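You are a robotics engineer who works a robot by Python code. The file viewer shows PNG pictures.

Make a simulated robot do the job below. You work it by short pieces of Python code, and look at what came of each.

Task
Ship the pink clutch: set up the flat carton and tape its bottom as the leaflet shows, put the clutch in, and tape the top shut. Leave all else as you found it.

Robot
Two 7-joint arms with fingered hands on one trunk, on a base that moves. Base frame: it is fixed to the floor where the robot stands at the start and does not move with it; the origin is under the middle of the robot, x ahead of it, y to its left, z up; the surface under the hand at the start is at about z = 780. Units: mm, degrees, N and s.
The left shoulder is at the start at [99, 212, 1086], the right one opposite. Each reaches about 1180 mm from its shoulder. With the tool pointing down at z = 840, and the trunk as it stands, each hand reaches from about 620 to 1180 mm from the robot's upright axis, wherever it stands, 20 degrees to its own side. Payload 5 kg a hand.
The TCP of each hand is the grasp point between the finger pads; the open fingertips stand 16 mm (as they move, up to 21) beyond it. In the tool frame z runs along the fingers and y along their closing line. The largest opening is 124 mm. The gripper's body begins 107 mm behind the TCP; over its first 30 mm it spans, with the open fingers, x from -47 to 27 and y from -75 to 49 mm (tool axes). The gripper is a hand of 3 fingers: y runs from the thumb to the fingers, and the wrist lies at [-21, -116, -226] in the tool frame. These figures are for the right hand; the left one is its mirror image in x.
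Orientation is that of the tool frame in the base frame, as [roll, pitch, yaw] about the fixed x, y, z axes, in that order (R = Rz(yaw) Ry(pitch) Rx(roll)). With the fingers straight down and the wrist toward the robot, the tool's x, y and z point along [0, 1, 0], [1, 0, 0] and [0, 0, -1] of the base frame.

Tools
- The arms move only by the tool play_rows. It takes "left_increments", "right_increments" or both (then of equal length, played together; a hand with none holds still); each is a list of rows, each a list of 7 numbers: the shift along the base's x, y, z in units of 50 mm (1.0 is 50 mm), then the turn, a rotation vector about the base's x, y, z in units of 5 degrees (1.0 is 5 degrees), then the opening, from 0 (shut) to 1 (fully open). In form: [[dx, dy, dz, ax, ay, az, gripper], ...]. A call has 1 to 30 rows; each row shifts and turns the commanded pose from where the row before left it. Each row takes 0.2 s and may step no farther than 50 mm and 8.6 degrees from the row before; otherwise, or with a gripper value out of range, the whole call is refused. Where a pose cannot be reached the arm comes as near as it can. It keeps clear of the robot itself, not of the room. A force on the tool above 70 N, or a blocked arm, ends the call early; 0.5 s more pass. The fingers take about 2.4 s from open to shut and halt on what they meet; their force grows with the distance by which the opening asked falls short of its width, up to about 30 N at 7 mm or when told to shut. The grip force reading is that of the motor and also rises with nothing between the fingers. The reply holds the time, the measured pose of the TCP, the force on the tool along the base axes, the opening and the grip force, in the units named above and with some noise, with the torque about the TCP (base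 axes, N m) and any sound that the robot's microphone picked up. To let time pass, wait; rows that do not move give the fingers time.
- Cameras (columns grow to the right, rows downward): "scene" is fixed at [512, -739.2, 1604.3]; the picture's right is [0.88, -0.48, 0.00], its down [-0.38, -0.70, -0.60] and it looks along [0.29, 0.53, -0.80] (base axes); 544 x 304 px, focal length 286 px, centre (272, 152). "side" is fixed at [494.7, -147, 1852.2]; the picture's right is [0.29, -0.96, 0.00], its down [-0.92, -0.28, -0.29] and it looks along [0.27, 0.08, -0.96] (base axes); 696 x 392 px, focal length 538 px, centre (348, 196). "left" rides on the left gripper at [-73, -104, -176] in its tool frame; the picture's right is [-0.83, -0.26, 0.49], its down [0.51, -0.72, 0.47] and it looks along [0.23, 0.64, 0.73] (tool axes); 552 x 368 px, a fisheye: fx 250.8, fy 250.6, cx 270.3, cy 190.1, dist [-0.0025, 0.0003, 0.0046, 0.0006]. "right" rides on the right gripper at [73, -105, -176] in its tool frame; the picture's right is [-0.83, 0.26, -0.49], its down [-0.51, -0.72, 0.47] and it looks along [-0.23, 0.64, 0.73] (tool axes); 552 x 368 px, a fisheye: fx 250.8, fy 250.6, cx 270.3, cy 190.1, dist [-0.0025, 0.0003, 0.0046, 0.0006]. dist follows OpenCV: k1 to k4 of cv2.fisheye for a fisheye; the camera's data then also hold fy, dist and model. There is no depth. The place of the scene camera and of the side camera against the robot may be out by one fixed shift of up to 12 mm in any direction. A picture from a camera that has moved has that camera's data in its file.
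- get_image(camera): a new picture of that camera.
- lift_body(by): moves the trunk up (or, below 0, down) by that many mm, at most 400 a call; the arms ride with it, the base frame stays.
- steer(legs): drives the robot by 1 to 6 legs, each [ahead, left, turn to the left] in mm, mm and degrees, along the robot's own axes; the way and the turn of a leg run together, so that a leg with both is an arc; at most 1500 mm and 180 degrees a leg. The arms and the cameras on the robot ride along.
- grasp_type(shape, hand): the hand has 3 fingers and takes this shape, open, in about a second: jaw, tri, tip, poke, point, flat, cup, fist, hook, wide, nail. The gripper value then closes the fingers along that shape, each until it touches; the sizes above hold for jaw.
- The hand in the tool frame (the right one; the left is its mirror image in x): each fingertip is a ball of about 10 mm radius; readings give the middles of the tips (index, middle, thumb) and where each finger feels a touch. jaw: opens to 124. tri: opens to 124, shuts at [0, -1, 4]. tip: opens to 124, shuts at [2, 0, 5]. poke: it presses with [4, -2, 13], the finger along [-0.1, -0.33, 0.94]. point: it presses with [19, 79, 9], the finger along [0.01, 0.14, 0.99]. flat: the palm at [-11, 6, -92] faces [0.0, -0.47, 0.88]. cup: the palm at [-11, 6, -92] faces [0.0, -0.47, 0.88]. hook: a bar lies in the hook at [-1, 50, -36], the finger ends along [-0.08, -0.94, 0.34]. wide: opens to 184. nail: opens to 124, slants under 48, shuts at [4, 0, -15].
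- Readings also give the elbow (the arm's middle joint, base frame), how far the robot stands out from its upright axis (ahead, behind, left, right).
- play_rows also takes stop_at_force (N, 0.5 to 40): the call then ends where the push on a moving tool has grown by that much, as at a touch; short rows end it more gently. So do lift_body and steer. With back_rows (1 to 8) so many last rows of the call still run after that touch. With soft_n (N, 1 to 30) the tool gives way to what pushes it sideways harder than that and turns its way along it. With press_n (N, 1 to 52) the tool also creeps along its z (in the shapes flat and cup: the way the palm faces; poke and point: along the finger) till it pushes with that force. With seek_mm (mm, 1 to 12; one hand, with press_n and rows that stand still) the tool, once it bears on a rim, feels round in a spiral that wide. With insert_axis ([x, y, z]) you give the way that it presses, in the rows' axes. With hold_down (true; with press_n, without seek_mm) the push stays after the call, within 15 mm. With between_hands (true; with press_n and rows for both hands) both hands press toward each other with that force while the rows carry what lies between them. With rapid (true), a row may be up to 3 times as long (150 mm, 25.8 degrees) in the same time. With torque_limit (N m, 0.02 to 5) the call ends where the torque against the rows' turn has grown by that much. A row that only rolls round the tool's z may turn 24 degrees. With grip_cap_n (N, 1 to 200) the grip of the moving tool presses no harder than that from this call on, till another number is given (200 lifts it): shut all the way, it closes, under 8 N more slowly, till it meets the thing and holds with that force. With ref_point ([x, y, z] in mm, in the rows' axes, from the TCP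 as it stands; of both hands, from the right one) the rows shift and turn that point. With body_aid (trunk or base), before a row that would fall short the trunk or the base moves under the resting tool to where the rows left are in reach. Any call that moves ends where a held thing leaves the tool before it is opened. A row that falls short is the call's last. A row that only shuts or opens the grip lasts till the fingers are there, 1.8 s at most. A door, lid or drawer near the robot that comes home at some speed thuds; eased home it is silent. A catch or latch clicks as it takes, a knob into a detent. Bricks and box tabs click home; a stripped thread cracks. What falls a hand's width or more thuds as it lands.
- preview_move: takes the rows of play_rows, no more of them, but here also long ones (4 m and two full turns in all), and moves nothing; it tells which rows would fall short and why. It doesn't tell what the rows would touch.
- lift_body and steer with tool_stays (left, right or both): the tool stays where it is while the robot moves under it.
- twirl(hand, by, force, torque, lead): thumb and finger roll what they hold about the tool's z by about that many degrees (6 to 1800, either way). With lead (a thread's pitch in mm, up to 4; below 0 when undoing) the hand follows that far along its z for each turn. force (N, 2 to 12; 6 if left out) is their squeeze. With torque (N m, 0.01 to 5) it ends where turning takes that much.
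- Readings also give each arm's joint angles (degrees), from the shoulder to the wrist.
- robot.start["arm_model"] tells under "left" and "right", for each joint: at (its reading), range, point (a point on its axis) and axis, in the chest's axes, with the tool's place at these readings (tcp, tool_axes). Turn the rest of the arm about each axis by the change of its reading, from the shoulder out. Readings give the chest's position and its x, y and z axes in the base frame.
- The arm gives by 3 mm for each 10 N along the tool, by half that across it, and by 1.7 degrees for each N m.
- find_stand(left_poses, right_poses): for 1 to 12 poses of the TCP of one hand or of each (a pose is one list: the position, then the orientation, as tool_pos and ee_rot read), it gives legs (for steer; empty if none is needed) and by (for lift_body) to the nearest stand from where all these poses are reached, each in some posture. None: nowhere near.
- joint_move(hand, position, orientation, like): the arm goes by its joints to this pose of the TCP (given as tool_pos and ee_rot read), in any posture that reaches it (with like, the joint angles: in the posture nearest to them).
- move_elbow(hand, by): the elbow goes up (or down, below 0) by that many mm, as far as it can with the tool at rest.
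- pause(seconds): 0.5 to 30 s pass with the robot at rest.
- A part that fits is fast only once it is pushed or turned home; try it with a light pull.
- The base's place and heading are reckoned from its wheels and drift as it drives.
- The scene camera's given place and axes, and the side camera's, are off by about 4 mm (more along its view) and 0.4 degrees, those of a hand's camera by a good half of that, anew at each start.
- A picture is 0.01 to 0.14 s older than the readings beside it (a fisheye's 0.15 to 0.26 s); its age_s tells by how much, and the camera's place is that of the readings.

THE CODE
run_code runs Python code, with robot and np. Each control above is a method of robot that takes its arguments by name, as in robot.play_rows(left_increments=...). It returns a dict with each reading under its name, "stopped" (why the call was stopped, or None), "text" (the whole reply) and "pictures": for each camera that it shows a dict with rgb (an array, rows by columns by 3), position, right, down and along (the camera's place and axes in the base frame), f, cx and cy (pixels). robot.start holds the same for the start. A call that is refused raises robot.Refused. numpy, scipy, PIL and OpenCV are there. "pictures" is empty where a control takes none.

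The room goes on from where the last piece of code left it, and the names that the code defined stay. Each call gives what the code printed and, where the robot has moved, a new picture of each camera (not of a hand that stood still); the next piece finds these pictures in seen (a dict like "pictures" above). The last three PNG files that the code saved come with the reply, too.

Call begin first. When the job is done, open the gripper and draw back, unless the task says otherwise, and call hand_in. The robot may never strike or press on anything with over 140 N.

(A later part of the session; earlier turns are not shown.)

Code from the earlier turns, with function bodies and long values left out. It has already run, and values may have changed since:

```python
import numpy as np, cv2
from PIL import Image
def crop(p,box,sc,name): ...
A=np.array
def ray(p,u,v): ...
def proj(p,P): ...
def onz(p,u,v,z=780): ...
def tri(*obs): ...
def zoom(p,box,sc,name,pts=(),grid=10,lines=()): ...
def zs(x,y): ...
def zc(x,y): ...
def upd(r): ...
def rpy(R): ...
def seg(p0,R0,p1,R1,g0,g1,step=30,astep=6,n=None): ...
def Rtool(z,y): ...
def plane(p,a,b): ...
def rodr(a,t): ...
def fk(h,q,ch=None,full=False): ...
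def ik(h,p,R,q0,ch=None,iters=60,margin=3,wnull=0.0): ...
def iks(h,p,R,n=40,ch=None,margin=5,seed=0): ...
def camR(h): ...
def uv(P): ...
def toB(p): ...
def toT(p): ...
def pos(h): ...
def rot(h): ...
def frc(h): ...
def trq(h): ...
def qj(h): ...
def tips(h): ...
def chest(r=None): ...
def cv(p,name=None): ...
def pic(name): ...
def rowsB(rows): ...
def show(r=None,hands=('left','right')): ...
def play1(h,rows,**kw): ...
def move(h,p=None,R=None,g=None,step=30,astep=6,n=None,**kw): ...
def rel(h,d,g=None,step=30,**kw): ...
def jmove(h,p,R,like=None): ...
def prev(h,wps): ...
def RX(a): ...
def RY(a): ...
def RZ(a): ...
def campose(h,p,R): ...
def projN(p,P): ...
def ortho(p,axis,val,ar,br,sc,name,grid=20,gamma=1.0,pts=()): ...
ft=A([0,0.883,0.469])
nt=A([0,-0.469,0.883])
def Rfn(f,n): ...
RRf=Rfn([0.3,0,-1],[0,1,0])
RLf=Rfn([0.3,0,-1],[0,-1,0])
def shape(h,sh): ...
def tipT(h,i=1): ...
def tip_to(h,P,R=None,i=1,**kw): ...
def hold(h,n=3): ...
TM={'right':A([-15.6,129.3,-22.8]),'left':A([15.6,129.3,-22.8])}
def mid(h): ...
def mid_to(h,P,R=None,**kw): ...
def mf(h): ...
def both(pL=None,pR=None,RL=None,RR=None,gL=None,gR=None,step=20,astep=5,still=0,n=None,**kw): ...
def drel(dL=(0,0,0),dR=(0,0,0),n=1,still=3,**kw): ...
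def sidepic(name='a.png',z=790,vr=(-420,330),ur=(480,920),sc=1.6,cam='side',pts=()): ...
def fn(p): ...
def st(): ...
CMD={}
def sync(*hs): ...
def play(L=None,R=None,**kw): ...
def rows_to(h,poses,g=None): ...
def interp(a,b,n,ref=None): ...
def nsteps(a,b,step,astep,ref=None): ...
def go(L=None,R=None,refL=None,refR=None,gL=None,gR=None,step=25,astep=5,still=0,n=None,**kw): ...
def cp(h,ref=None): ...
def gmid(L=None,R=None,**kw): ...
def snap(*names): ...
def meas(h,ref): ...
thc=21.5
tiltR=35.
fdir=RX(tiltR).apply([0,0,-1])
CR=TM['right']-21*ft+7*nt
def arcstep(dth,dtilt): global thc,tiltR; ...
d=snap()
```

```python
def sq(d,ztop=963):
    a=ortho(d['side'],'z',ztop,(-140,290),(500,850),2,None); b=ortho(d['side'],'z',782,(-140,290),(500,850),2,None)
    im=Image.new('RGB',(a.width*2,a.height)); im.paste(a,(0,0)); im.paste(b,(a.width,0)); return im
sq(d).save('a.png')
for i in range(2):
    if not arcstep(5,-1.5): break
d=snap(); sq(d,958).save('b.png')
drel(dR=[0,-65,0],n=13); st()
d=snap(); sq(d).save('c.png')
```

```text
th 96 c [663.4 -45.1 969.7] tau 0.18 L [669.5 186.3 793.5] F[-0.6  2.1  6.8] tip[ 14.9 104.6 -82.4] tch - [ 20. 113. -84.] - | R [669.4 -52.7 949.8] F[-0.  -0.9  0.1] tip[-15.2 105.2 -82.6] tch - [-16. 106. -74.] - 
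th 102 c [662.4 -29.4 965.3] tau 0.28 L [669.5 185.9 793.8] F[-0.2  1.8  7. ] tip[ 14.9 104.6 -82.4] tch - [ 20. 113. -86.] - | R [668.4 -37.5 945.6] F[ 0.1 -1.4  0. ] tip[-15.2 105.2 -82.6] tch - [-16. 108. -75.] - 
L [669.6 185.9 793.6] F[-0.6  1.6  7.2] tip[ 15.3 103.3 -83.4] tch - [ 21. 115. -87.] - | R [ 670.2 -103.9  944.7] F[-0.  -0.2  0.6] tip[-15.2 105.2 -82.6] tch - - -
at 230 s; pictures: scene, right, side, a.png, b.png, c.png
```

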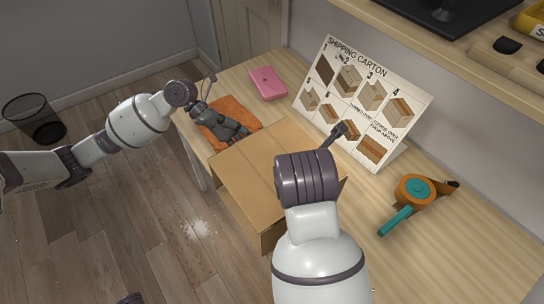

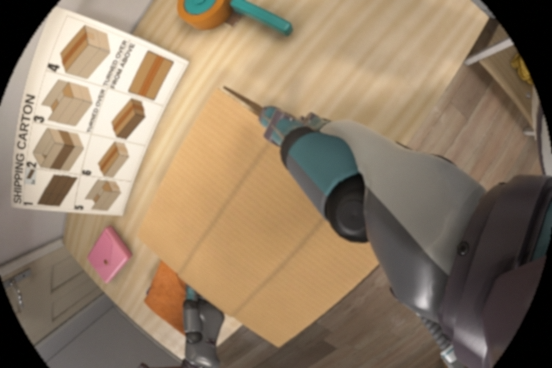

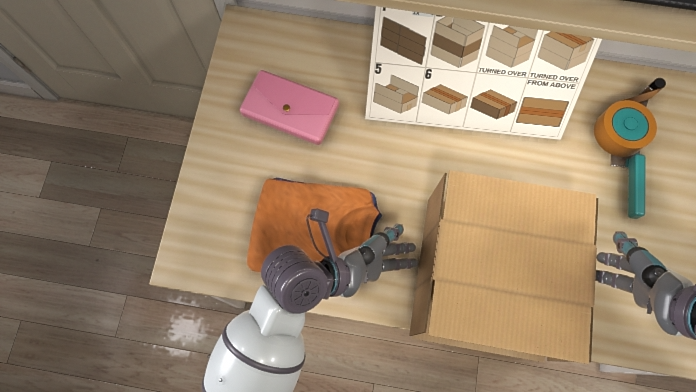

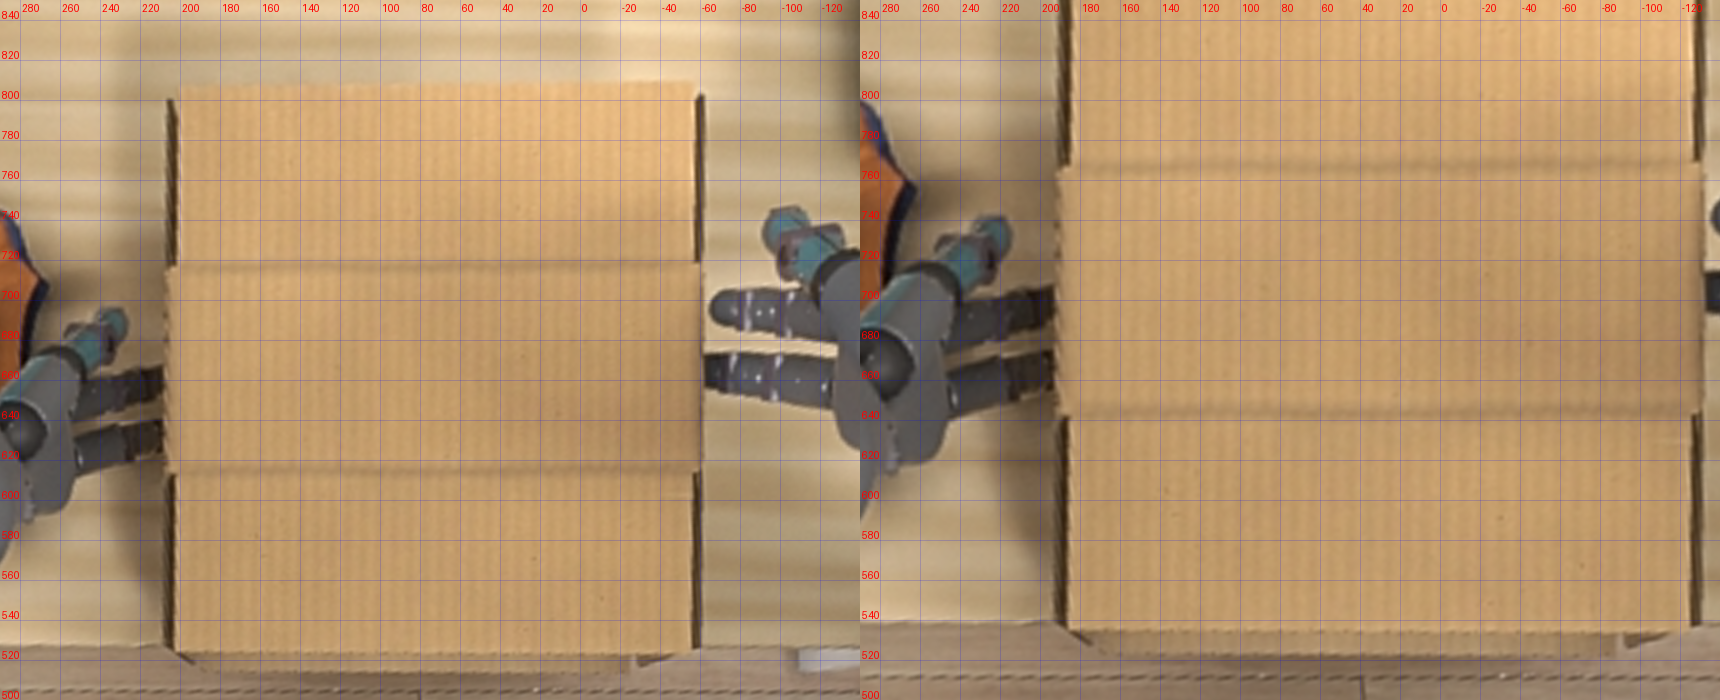

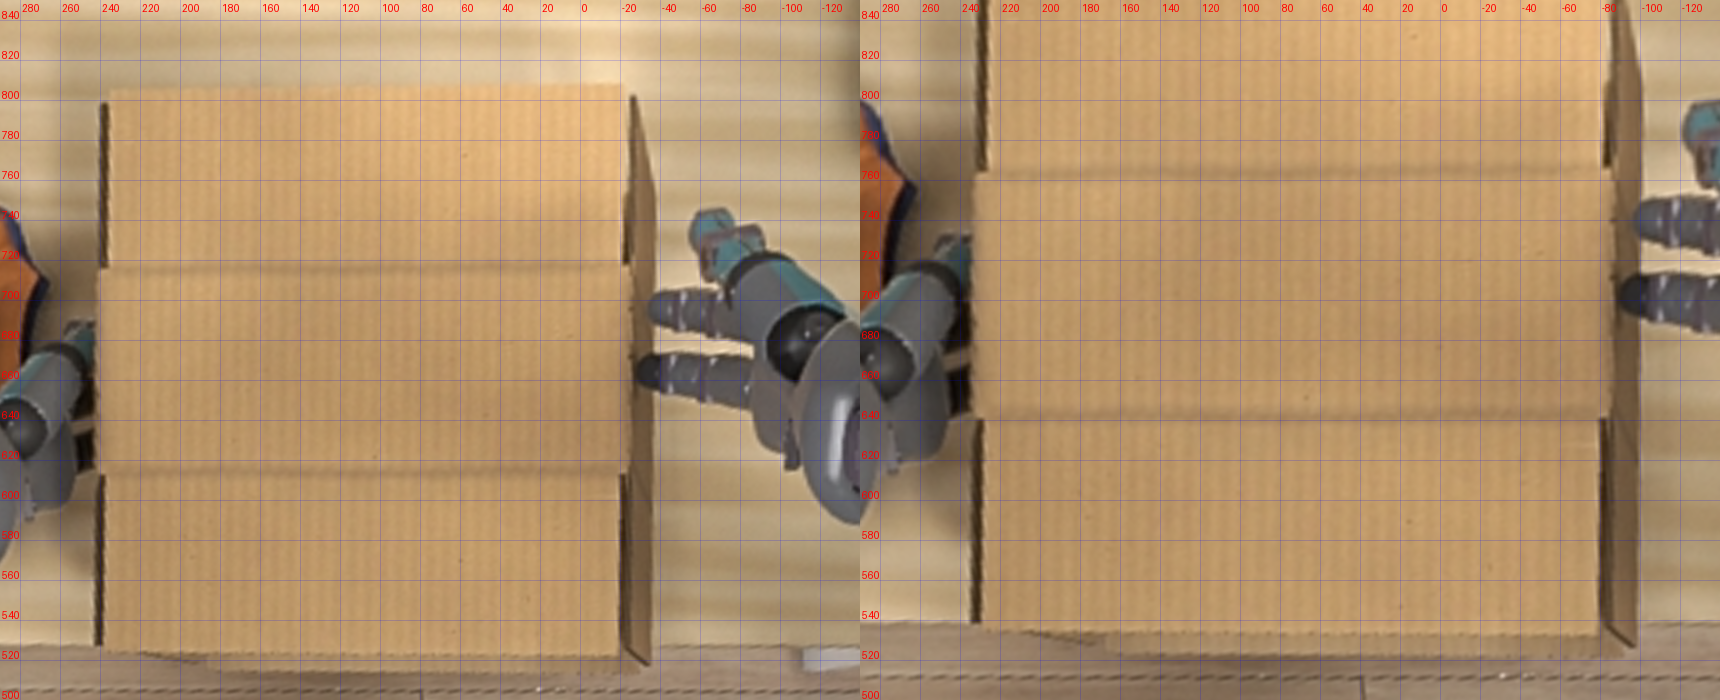

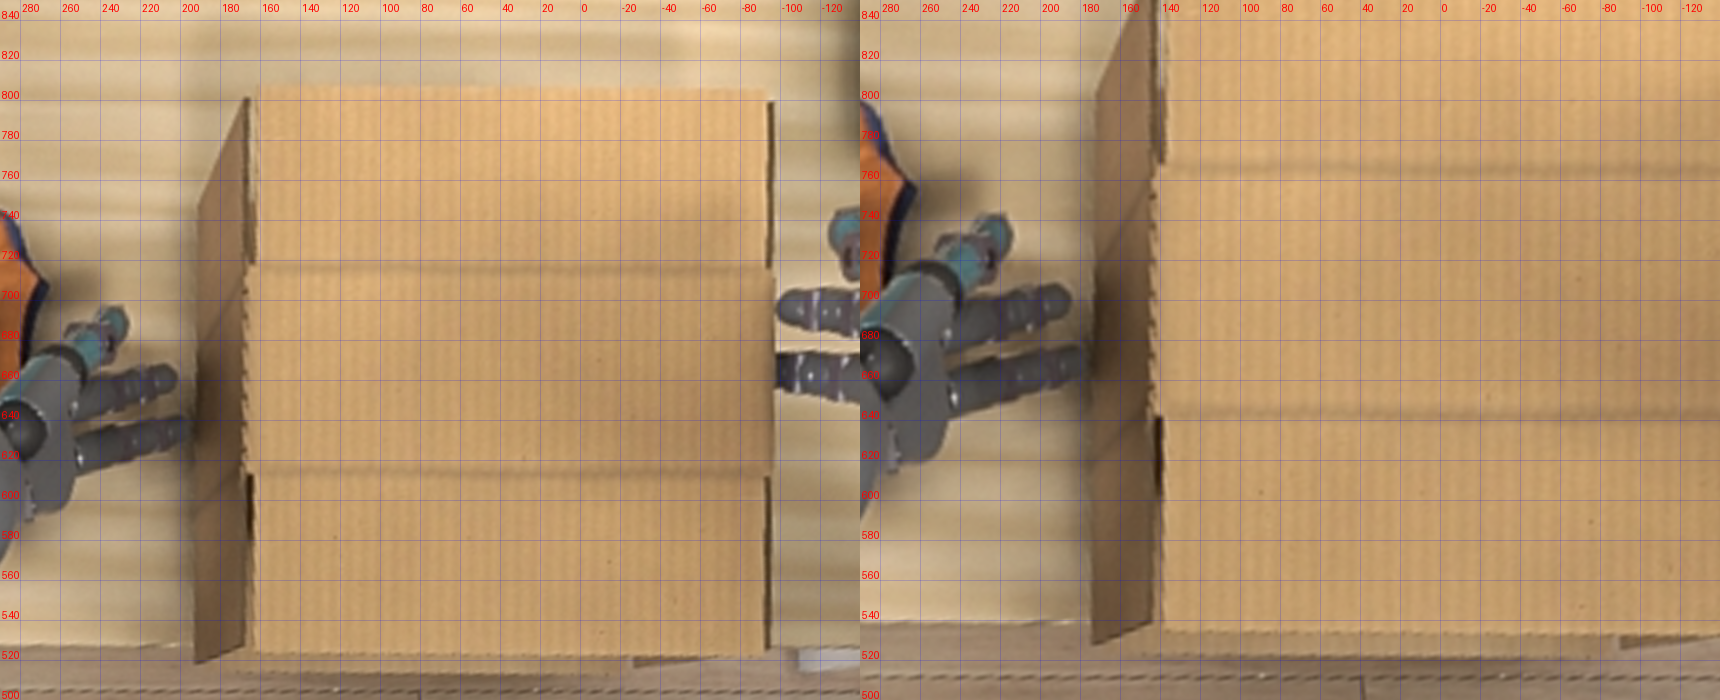

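```python
drel(dR=[0,-30,0],n=6); st()
robot.pause(seconds=3)
d=snap(); sq(d).save('c.png')
```

```text
L [669.4 185.8 793.3] F[-0.3  1.3  6.5] tip[ 15.3 103.3 -83.4] tch - [ 21. 115. -87.] - | R [ 668.6 -134.   946.3] F[ 0.  -0.4 -0.3] tip[-15.2 105.2 -82.6] tch - - -
at 235 s; pictures: scene, right, side, c.png
```

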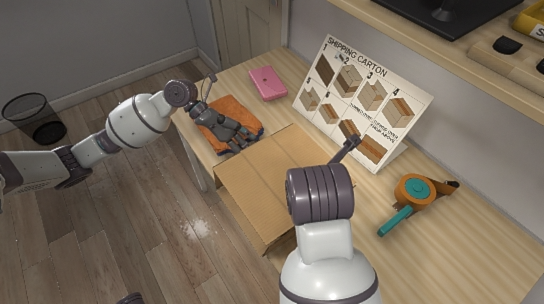

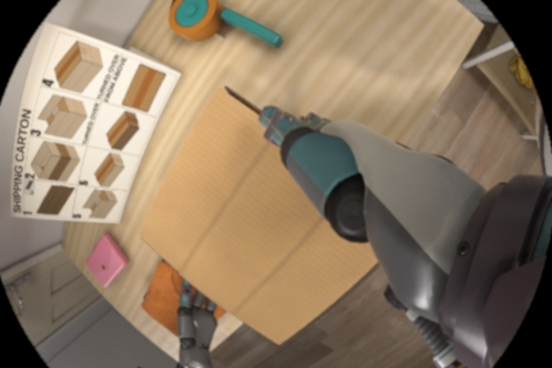

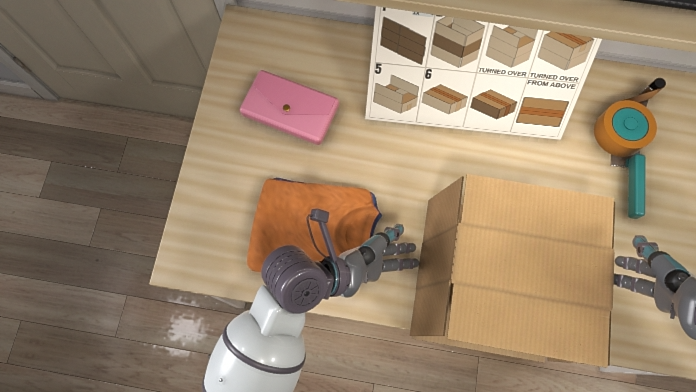

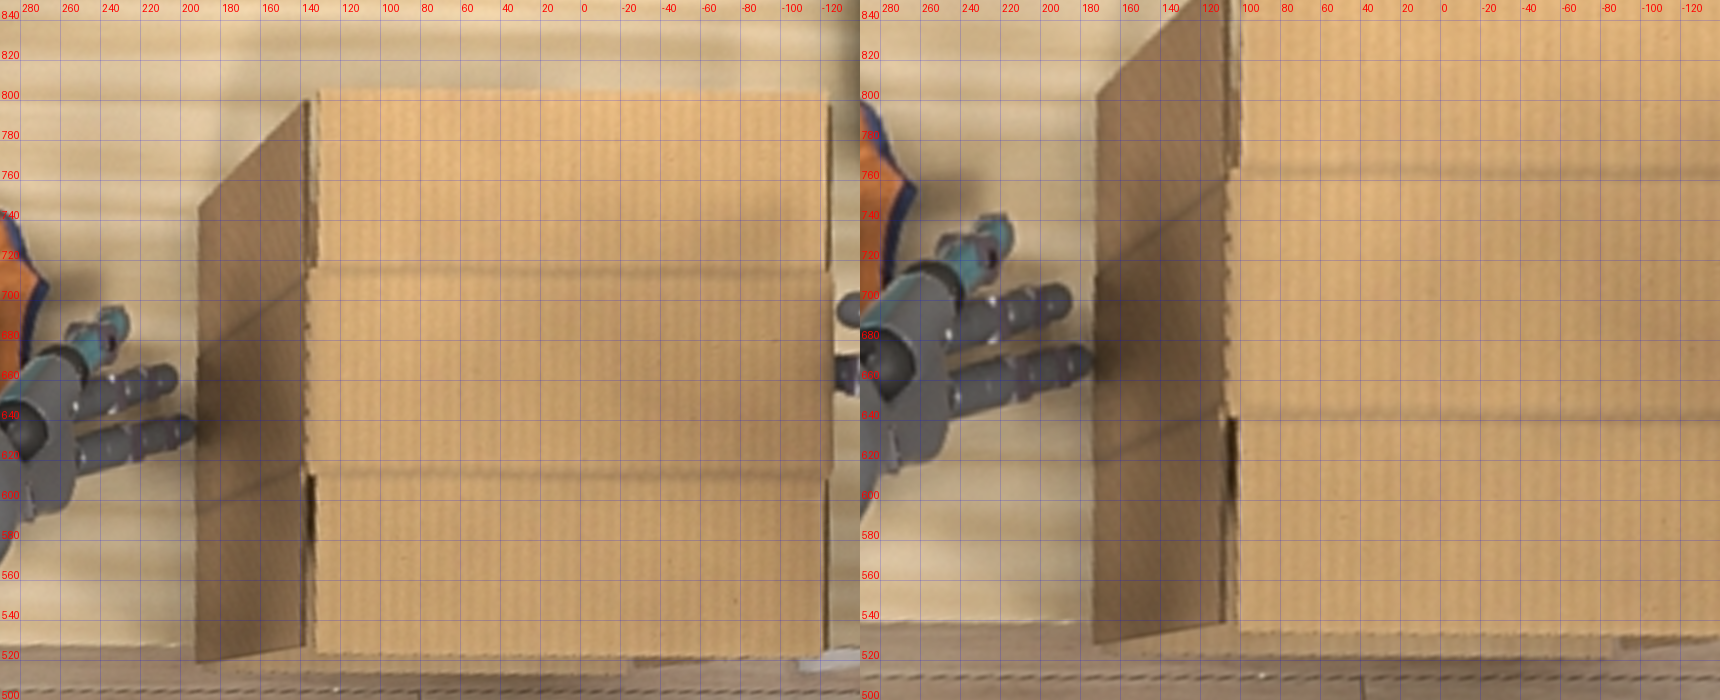

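```python
drel([0,0,4]); st()
drel([0,-70,0],[0,-65,0],n=14); st()
c=cp('left',TM['left'])
Rl=RX(-52)*RLf
print(ik('left',c-Rl.apply(TM['left']),Rl,qj('left')))
go(L=(c+[0,2,-1],Rl),refL=TM['left'],n=7,still=3); drel(); st(); show()
d=snap(); ortho(d['side'],'z',782,(-300,330),(500,850),2,'a.png')
```

```text
L [668.1 185.2 795.7] F[ 0.5  0.  -0. ] tip[ 14.9 104.8 -81.8] tch - - - | R [ 669.1 -134.   946.2] F[-0.4  0.1 -0. ] tip[-15.2 105.2 -82.6] tch - - - 
L [667.9 114.9 794.7] F[-0.   1.5  1.3] tip[ 14.8 104.8 -84.9] tch - [ 16. 111. -76.] - | R [ 668.6 -198.2  945. ] F[-0.1 -0.7  0.1] tip[-15.2 105.2 -82.6] tch - - - 
(array([ 33.2,  27.7,  -0.7, 106.3,  99.7, -72. , 104.5]), 0.0054616221349481665)
L [670.2 118.8 793.6] F[0.3 0.2 0.2] tip[ 14.6 103.5 -81.6] tch - - - | R [ 668.9 -198.3  945.2] F[ 0.1 -0.1  0.3] tip[-15.2 105.2 -82.6] tch - - - 
t 242.9 stopped: None
  left [654.8 150.2 921.1] z [0.13, -0.9, 0.42] y [0.26, -0.37, -0.89] F [-0.1  0.1 -0.3] T [0.03, -0.02, 0.0] gap 0.0 gf 0.0 q [33, 26, 1, 106, 98, -74, 104] elb [149, 424, 805]
  right [ 654.  -112.2 1044.4] z [0.14, 0.86, -0.49] y [0.26, -0.51, -0.82] F [ 0.  -0.7  0.5] T [-0.06, 0.01, 0.0] gap 119.1 gf 0.0 q [70, 42, -26, 123, 71, -101, 141] elb [345, -516, 979]
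    left_mean force : [0.23, 0.28, 0.24]
    right_mean force : [0.07, -0.1, 0.29]
at 243 s; pictures: scene, right, left, side, a.png
```

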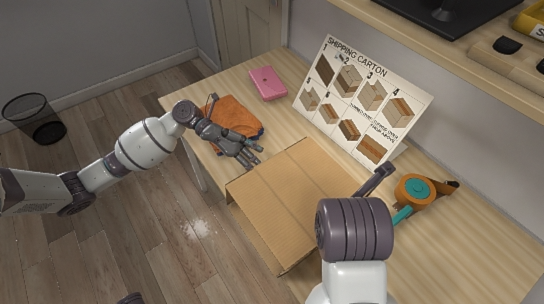

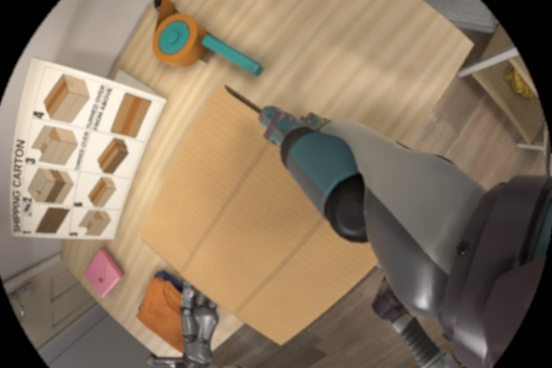

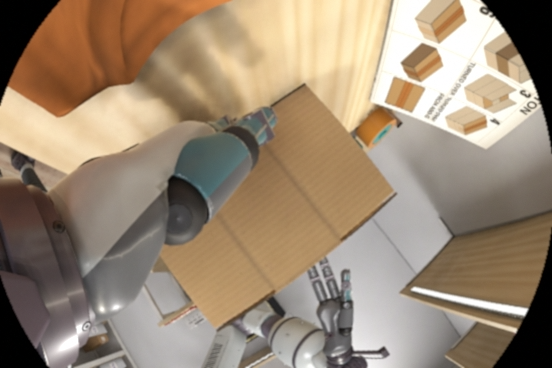

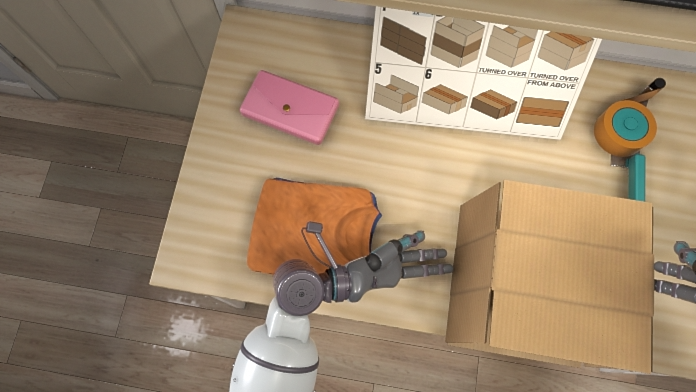

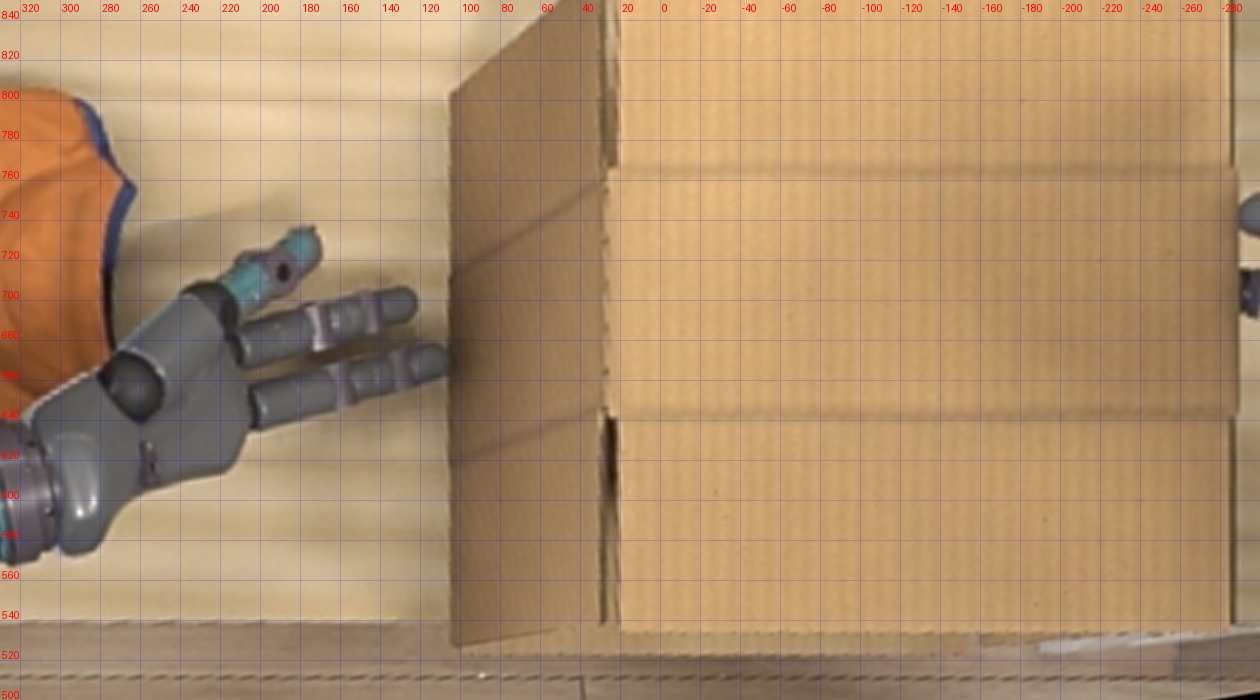

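```python
BALL={h:TM[h]+4*ft for h in TM}
piv=A([669,-156.,781])
def swing(dth,n=3):
    c=cp('right',BALL['right']); ps=[]; R=CMD['right'][1]
    for t in np.arange(1,n+1)/n:
        ps.append((piv+RX(-dth*t).apply(c-piv)-R.apply(BALL['right']),R))
    rows=rows_to('right',ps+[ps[-1]]*3); play([[0,0,0,0,0,0,1]]*len(rows),rows)
    c=meas('right',BALL['right'])-piv; F=mf('right')
    print(f'th {np.degrees(np.arctan2(c[2],-c[1]))+3:.0f} tau {(-F[1]*c[2]+F[2]*c[1])/1000:.2f}',end=' '); st()
    return np.linalg.norm(F)<8
for i in range(6):
    if not swing(8.5): break
d=snap(); sq(d,925).save('a.png')
for i in range(7):
    if not swing(-9): break
d=snap(); sq(d).save('b.png')
```

```text
th 87 tau 0.06 L [670.1 118.6 793.5] F[-0.2  0.3 -0.2] tip[ 14.6 103.5 -81.6] tch - - - | R [ 668.7 -174.2  949.8] F[-0.2 -0.4  0.2] tip[-15.2 105.2 -82.6] tch - [-15. 103. -74.] - 
th 95 tau 0.06 L [669.8 118.9 793.4] F[0.3 0.5 0.1] tip[ 14.4 104.7 -82.8] tch - [ 17. 111. -77.] - | R [ 669.5 -149.1  949.7] F[-0.1 -0.4 -0.3] tip[-15.2 105.2 -82.6] tch - [-15. 104. -73.] - 
th 104 tau 0.16 L [670.  119.3 793.2] F[ 0.   1.  -0.5] tip[ 14.4 104.7 -82.8] tch - [ 17. 109. -77.] - | R [ 668.7 -124.4  948. ] F[ 0.3 -0.9  0.2] tip[-15.2 105.2 -82.6] tch - [-16. 105. -74.] - 
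th 112 tau 0.16 L [670.  119.3 793. ] F[ 0.   0.8 -0.8] tip[ 14.4 104.7 -82.8] tch - [ 16. 109. -78.] - | R [ 669.8 -100.5  941.6] F[ 0.5 -0.9  0.3] tip[-15.5 104.3 -80. ] tch - [-16. 107. -73.] - 
th 120 tau 0.13 L [670.  119.8 792.7] F[-0.2  0.9 -1.4] tip[ 14.4 104.7 -82.8] tch - [ 16. 107. -75.] - | R [668.2 -80.7 930.9] F[ 0.  -0.9  0.1] tip[-15.5 103.7 -85.3] tch - [-16. 108. -78.] - 
th 129 tau 0.15 L [669.8 119.8 792.8] F[-0.1  1.5 -1.1] tip[ 14.4 104.7 -82.8] tch - [ 17. 106. -75.] - | R [668.2 -60.3 917.5] F[ 0.4 -1.2  0. ] tip[-15.7 104.2 -82.8] tch - [-16. 111. -75.] - 
th 120 tau 0.08 L [670.1 118.9 793.5] F[ 0.1  0.5 -0.4] tip[ 14.9 104.1 -81.2] tch - - - | R [669.6 -80.1 930.7] F[ 0.3 -0.4  0.2] tip[-15.2 103.3 -83.2] tch - [-17. 108. -75.] - 
th 111 tau 0.04 L [670.1 118.4 793.6] F[-0.1  0.1 -0.1] tip[ 14.8 104.4 -82.7] tch - - - | R [ 667.9 -105.2  941. ] F[-0.2 -0.3 -0. ] tip[-14.5 103.8 -77.2] tch - [-16. 107. -69.] - 
th 102 tau -0.06 L [670.  118.4 793.6] F[-0.5 -0.1 -0.1] tip[ 14.8 104.4 -82.7] tch - - - | R [ 668.7 -128.8  947.5] F[-0.1  0.4  0. ] tip[-15.  104.3 -82.6] tch - - - 
th 94 tau -0.01 L [670.2 118.4 793.6] F[-0.3  0.3  0.2] tip[ 14.8 104.4 -82.7] tch - - - | R [ 668.  -154.2  949.7] F[ 0.3  0.  -0.1] tip[-15.  104.3 -82.6] tch - - - 
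th 84 tau 0.04 L [670.2 118.4 793.5] F[-0.4  0.  -0.3] tip[ 14.8 104.4 -82.7] tch - - - | R [ 670.1 -180.8  948.1] F[-0.4 -0.2  0.1] tip[-15.  104.3 -82.6] tch - - - 
th 75 tau -0.03 L [670.1 118.5 793.6] F[-0.7  0.1  0.2] tip[ 14.8 104.4 -82.7] tch - - - | R [ 670.4 -206.5  943.6] F[0.  0.2 0.1] tip[-15.  104.3 -82.6] tch - - - 
th 66 tau 0.02 L [670.2 118.4 793.6] F[-0.   0.1  0.2] tip[ 14.8 104.4 -82.7] tch - - - | R [ 669.6 -229.7  932.8] F[ 0.3 -0.1 -0.1] tip[-15.  104.3 -82.6] tch - - -
at 261 s; pictures: scene, right, side, a.png, b.png
```

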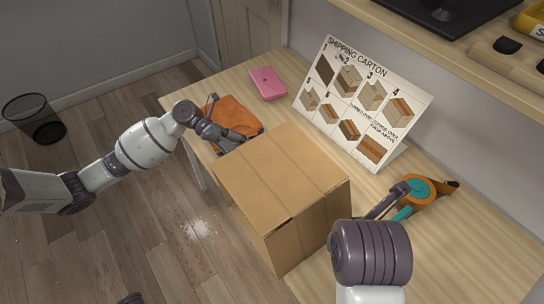

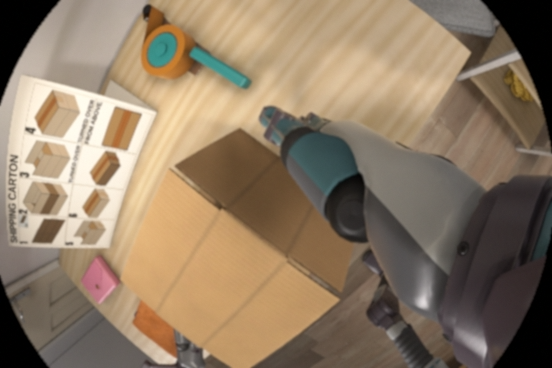

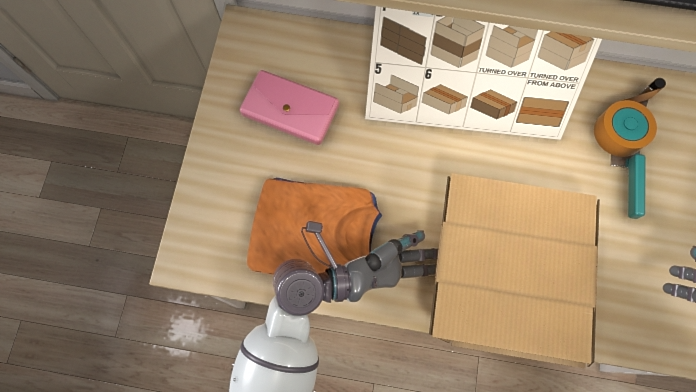

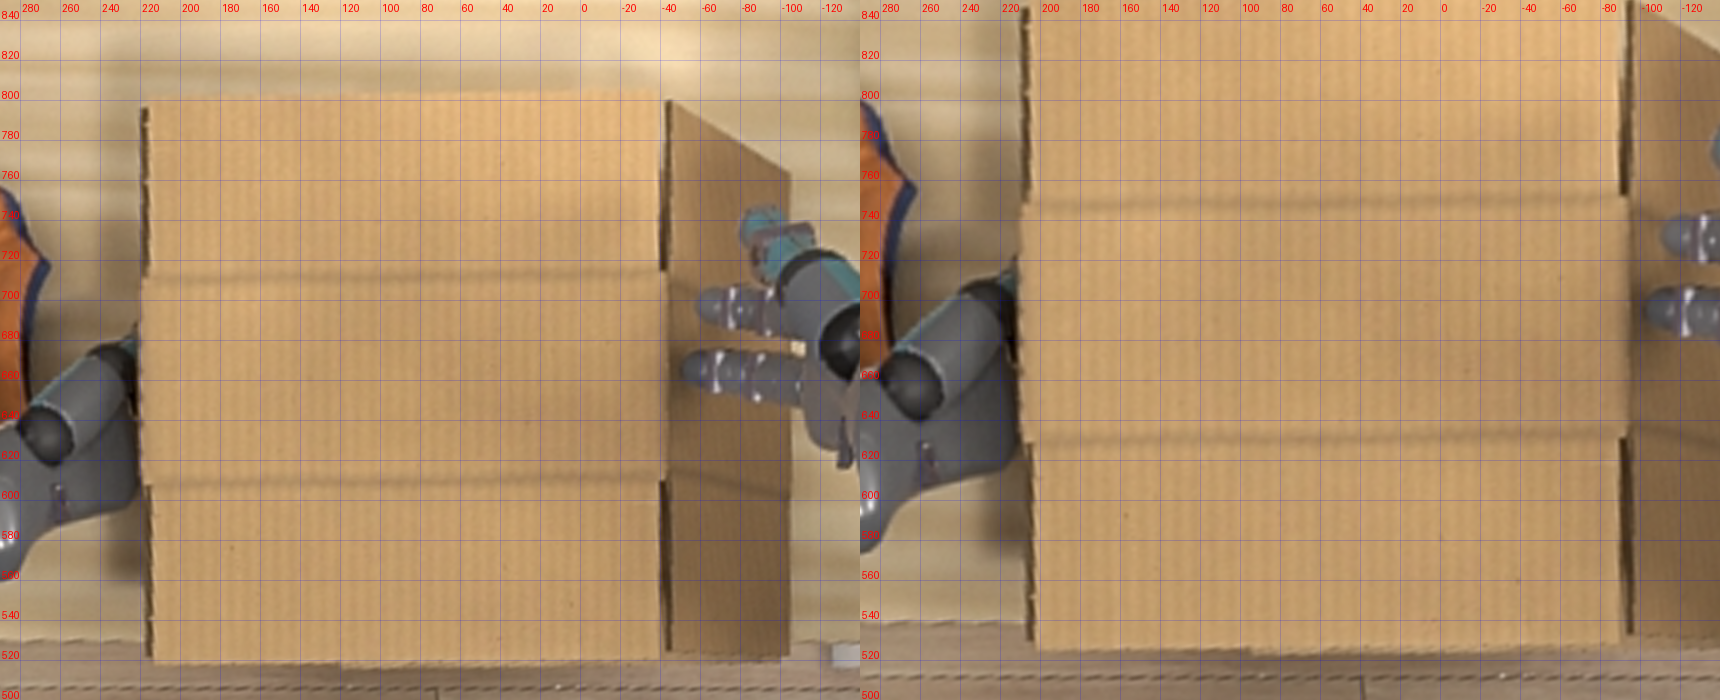

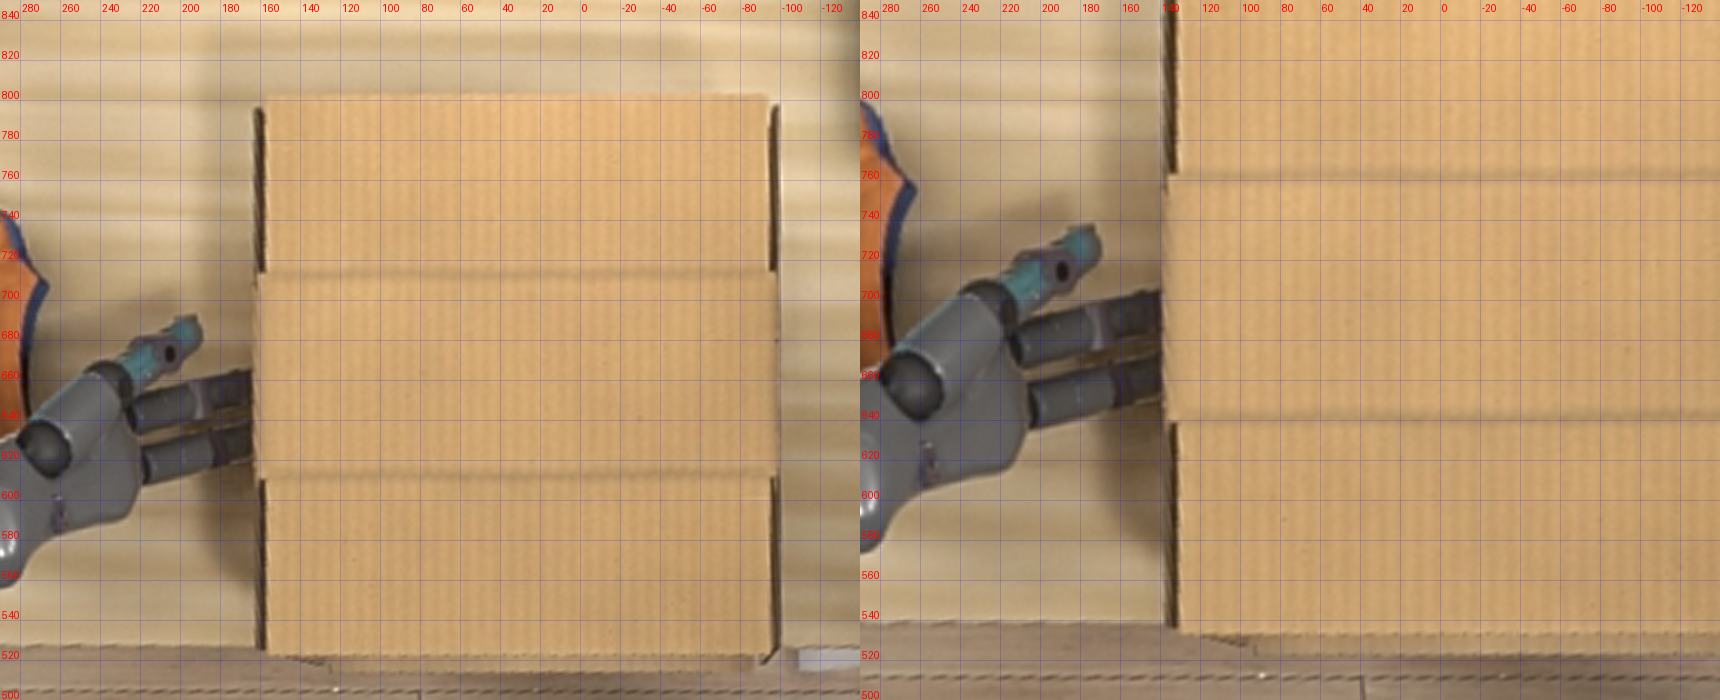

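```python
def topedge(p,z=960,u=(560,600),vr=(40,260)):
    im=A(ortho(p,'z',z,vr,u,2,None,grid=0)).astype(float).sum(2).mean(0)
    return vr[1]-(np.argmin(im)+.5)/2
for i in range(4):
    print(topedge(pic('side'),u=(730,790))); upd(robot.pause(seconds=8))
print(topedge(pic('side'),u=(730,790)))
```

```text
158.75
158.75
158.75
158.75
158.75
at 293 s; pictures: scene, side
```

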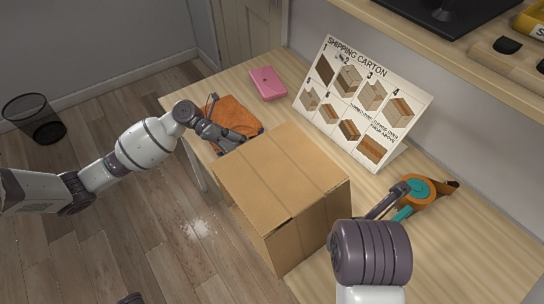

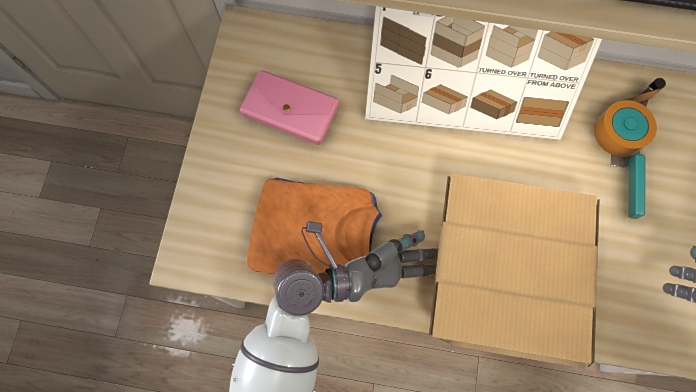

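```python
def Rflat(h,phi,yaw=0,tilt=0):
    sgn=1 if h=='right' else -1
    return RZ(yaw)*RY(-phi)*RX(sgn*tilt)*Rfn([0,0,-1],[0,sgn,0])
def simpath(h,poses,q=None,ch=None,verbose=True):
    q=qj(h) if q is None else q; out=[]
    for p,R in poses:
        q,e=ik(h,p,R,q,ch); pts=fk(h,q,ch,True)[2]; out.append((q,e))
        if verbose: print(h[0],A(p).round(),'q',q.round(),'e',round(e,1),'elb',pts[3].round(),'wr',pts[5].round())
    return out
C0=A([663,-27,871.])
for h,sg in(('left',1),('right',-1)):
    R0=Rflat(h,10); tip0=C0+[-12,sg*141,-15]
    ps=[]
    for a,c in[(0,C0),(0,C0+[10,0,85]),(-30,C0+[20,0,85]),(-60,C0+[30,0,85]),(-90,C0+[40,0,85]),(-90,C0+[40,0,50])]:
        R=RY(a)*R0; ps.append((c+RY(a).apply(tip0-C0)-R.apply(TM[h]),R))
    simpath(h,ps)
```

```text
l [648.  33. 961.] q [ 66.  34. -33. 120.  66. -99. 145.] e 0.1 elb [349. 463. 924.] wr [ 591.  178. 1162.]
l [ 658.   33. 1046.] q [  74.   32.  -30.  119.   71. -106.  149.] e 0.0 elb [397. 448. 961.] wr [ 601.  178. 1247.]
l [ 626.   33. 1026.] q [ 60.  39. -32. 137.  44. -86. 141.] e 0.0 elb [304. 498. 918.] wr [ 475.  178. 1172.]
l [608.  33. 988.] q [ 39.  41. -33. 140.   7. -54. 135.] e 0.3 elb [173. 515. 868.] wr [ 405.  178. 1039.]
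l [613.  33. 941.] q [ 20.  27. -23. 126. -32. -12. 137.] e 0.0 elb [ 49. 415. 793.] wr [412. 178. 884.]
l [613.  33. 906.] q [ 18.  23. -21. 122. -34.  -6. 137.] e 0.0 elb [ 28. 390. 784.] wr [412. 178. 849.]
r [648. -87. 961.] q [ 66.  43. -32. 120.  72. -94. 142.] e 0.1 elb [ 323. -519.  958.] wr [ 591. -232. 1162.]
r [ 658.  -87. 1046.] q [  74.   41.  -31.  119.   77. -101.  146.] e 0.0 elb [ 367. -508.  992.] wr [ 601. -232. 1247.]
r [ 626.  -87. 1026.] q [ 57.  48. -28. 137.  51. -79. 139.] e 0.0 elb [ 265. -557.  956.] wr [ 475. -232. 1172.]
r [608. -87. 988.] q [ 33.  48. -25. 140.  13. -48. 135.] e 0.3 elb [ 137. -557.  903.] wr [ 405. -232. 1039.]
r [613. -87. 941.] q [ 17.  30. -17. 126. -22.  -7. 132.] e 0.0 elb [  28. -441.  810.] wr [ 412. -232.  884.]
r [613. -87. 906.] q [ 15.  27. -16. 122. -24.  -2. 131.] e 0.0 elb [  14. -419.  801.] wr [ 412. -232.  849.]
at 293 s; pictures: none, as the robot has not moved
```

```python
RL0,RR0=Rflat('left',4),Rflat('right',4)
gmid(L=([665,170,820],None))
gmid(L=([650,205,852],RL0),R=([650,-200,852],RR0),still=2)
print(tips('left'),tips('right'))
gmid(L=([650,135,852],None),R=([650,-175,852],None),step=8,still=3); st()
gmid(L=([650,119,852],None),R=([650,-172,852],None),step=4,still=3); st()
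d=snap(); sq(d).save('a.png')
```

```text
[[682.1 206.2 867. ]
 [651.7 206.8 851.6]
 [711.9 207.6 927.3]] [[ 680.4 -203.3  867.9]
 [ 650.3 -204.2  852. ]
 [ 711.6 -204.8  926.7]]
L [651.3 134.8 852.1] F[ 0.1  0.1 -0.3] tip[ 14.8 104.4 -82.7] tch - - - | R [ 649.7 -176.8  852.9] F[ 0.1  0.2 -0. ] tip[-15.  104.3 -82.6] tch - - - 
L [651.  118.1 854.2] F[-0.   0.1 -0.1] tip[ 14.8 104.4 -82.7] tch - - - | R [ 650.  -173.7  851.9] F[-0.4 -0.3  0.1] tip[-15.  104.3 -82.6] tch - - -
at 301 s; pictures: scene, right, left, side, a.png
```

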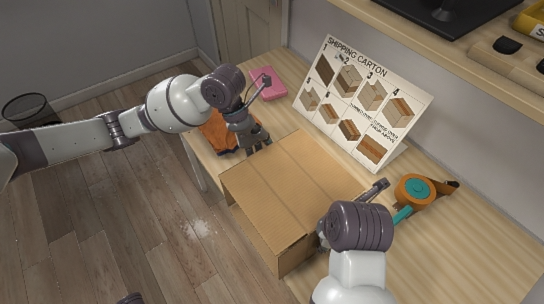

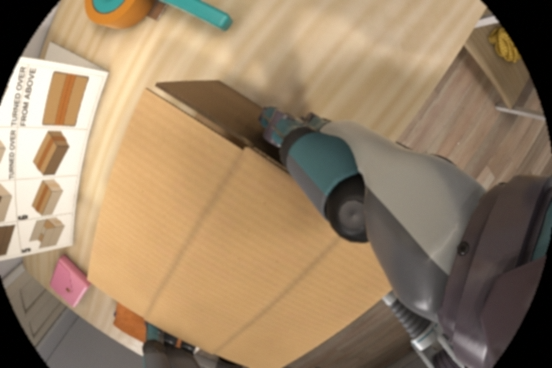

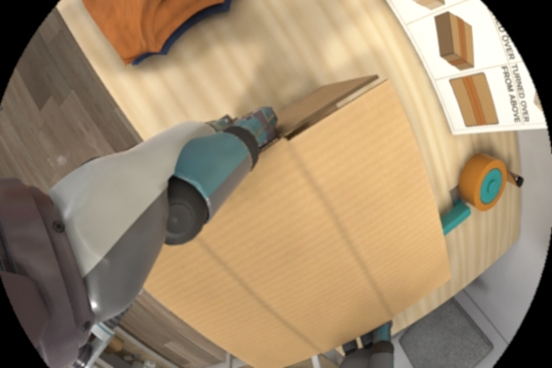

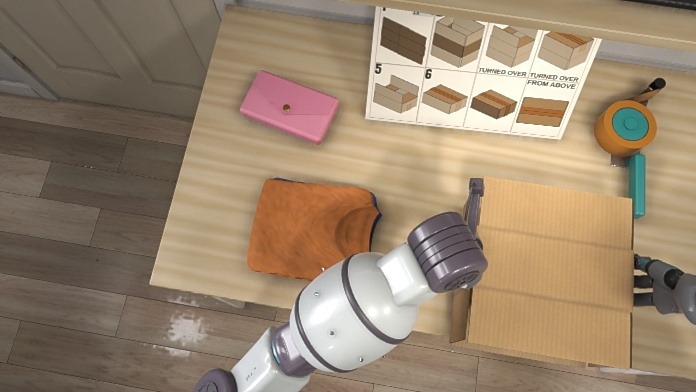

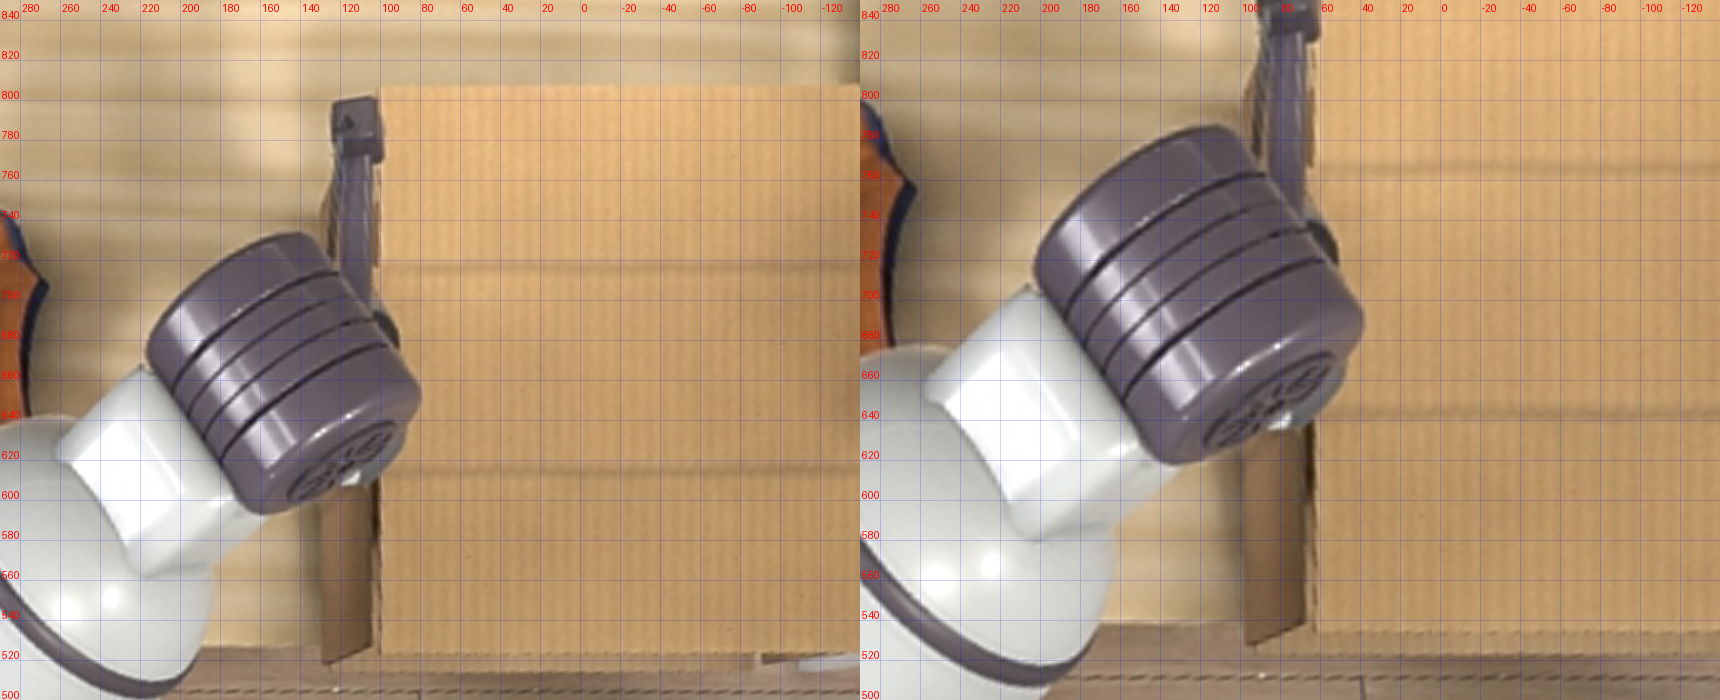

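```python
for i in range(14):
    drel([0,-1.5,0],[0,0.7,0]); st()
    if mf('left')[1]>4 and mf('right')[1]<-4: break
```

```text
L [651.  116.6 853.1] F[ 0.2 -0.1 -0. ] tip[ 14.8 104.4 -82.7] tch - - - | R [ 650.2 -173.3  852.5] F[ 0.2 -0.3  0.2] tip[-15.  104.3 -82.6] tch - - - 
L [650.9 115.6 853.3] F[-0.1 -0.3  0.1] tip[ 14.8 104.4 -82.7] tch - - - | R [ 650.3 -171.7  852.5] F[ 0.   0.  -0.2] tip[-15.  104.3 -82.6] tch - - - 
L [651.9 113.6 851.7] F[ 0.1  0.1 -0.2] tip[ 14.8 104.4 -82.7] tch - - - | R [ 650.4 -171.8  852.5] F[ 0.2 -0.  -0. ] tip[-15.  104.3 -82.6] tch - - - 
L [649.1 112.4 851.9] F[ 0.5  1.1 -0.7] tip[ 14.8 104.4 -82.7] tch - - [-36.  -8. -80.] | R [ 649.1 -170.7  852.4] F[ 0.1 -0.9 -0.3] tip[-15.  104.3 -82.6] tch - - - 
L [649.6 111.5 852.6] F[-0.1  2.4 -0.5] tip[ 14.8 104.4 -82.7] tch - - [-40.  -2. -76.] | R [ 649.1 -170.6  852.5] F[-0.1 -2.6 -0.2] tip[-15.  104.3 -82.6] tch [ 17.  91. -74.] - [ 40.   1. -75.] 
L [649.6 110.8 853.9] F[ 0.   3.2 -0.5] tip[ 14.8 104.4 -82.7] tch - - [-40.   0. -74.] | R [ 648.8 -171.   852.6] F[-0.1 -3.3  0.2] tip[-15.  104.3 -82.6] tch - - [ 38.  -4. -78.] 
L [650.5 109.5 852.1] F[ 0.   5.7 -0.5] tip[ 14.8 104.4 -82.7] tch - - [-42.   2. -74.] | R [ 650.7 -170.8  852.2] F[ 0.1 -5.5 -0. ] tip[-15.  104.3 -82.6] tch [ 17.  91. -75.] [-14. 105. -72.] [ 44.   2. -73.]
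at 309 s; pictures: scene, right, left, side
```

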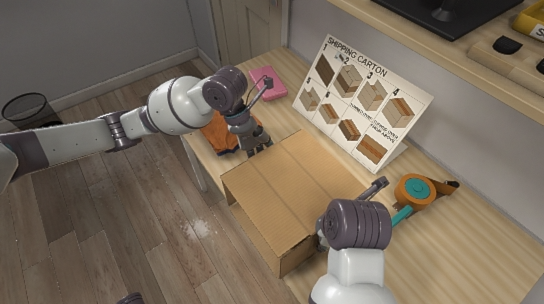

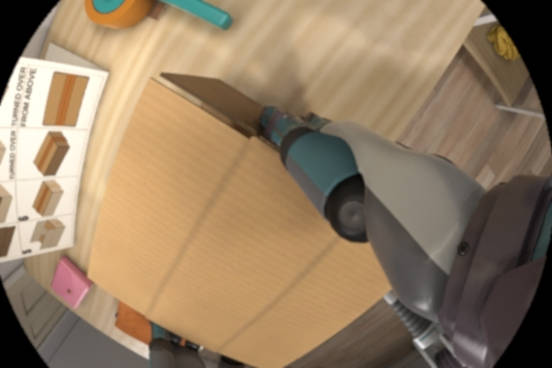

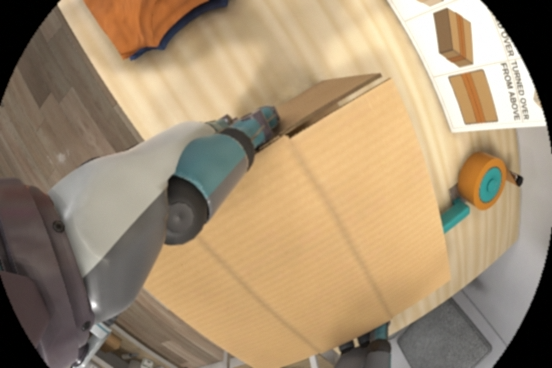

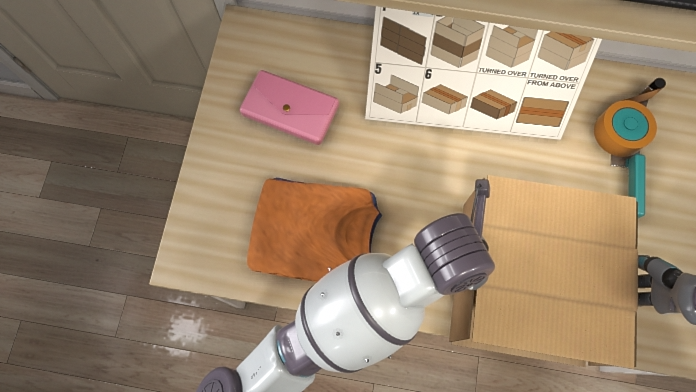

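```python
def fnT(h,x,f,n): return A([x if h=='right' else -x,0,0])+f*ft+n*nt
def cop(h):
    F=mf(h); T=trq(h); n=rot(h).apply(nt); Fn=F@n
    # point on plane n=-74
    r0=rot(h).apply(-74*nt); T2=T*1000-np.cross(r0,F); r=np.cross(n,T2)/Fn
    return fn(rot(h).inv().apply(r+r0))
print(cop('left'),cop('right'))
TH_={h:fnT(h,42,0,-74) for h in('left','right')}
go(L=(cp('left',TH_['left'])+[0,1.0,0],Rflat('left',4,tilt=2.5)),R=(cp('right',TH_['right'])+[0,-1.0,0],Rflat('right',4,tilt=1.5)),refL=TH_['left'],refR=TH_['right'],n=3,still=3); drel(); st(); print(cop('left'),cop('right'))
```

```text
[-43.    5.5 -74. ] [ 42.2   7.  -74. ]
L [650.4 106.2 853.2] F[-0.   5.8 -0.8] tip[ 14.5 105.2 -82.7] tch [-17.  90. -75.] [ 15. 106. -75.] [-52.  33. -73.] | R [ 650.6 -171.3  852.7] F[ 0.1 -5.4 -0.7] tip[-15.2 104.2 -82. ] tch [ 16.  90. -74.] [-15. 104. -75.] [ 40.   0. -76.] 
[ -9.9  71.4 -74. ] [  6.2  81.  -74. ]
at 312 s; pictures: scene, left, side
```

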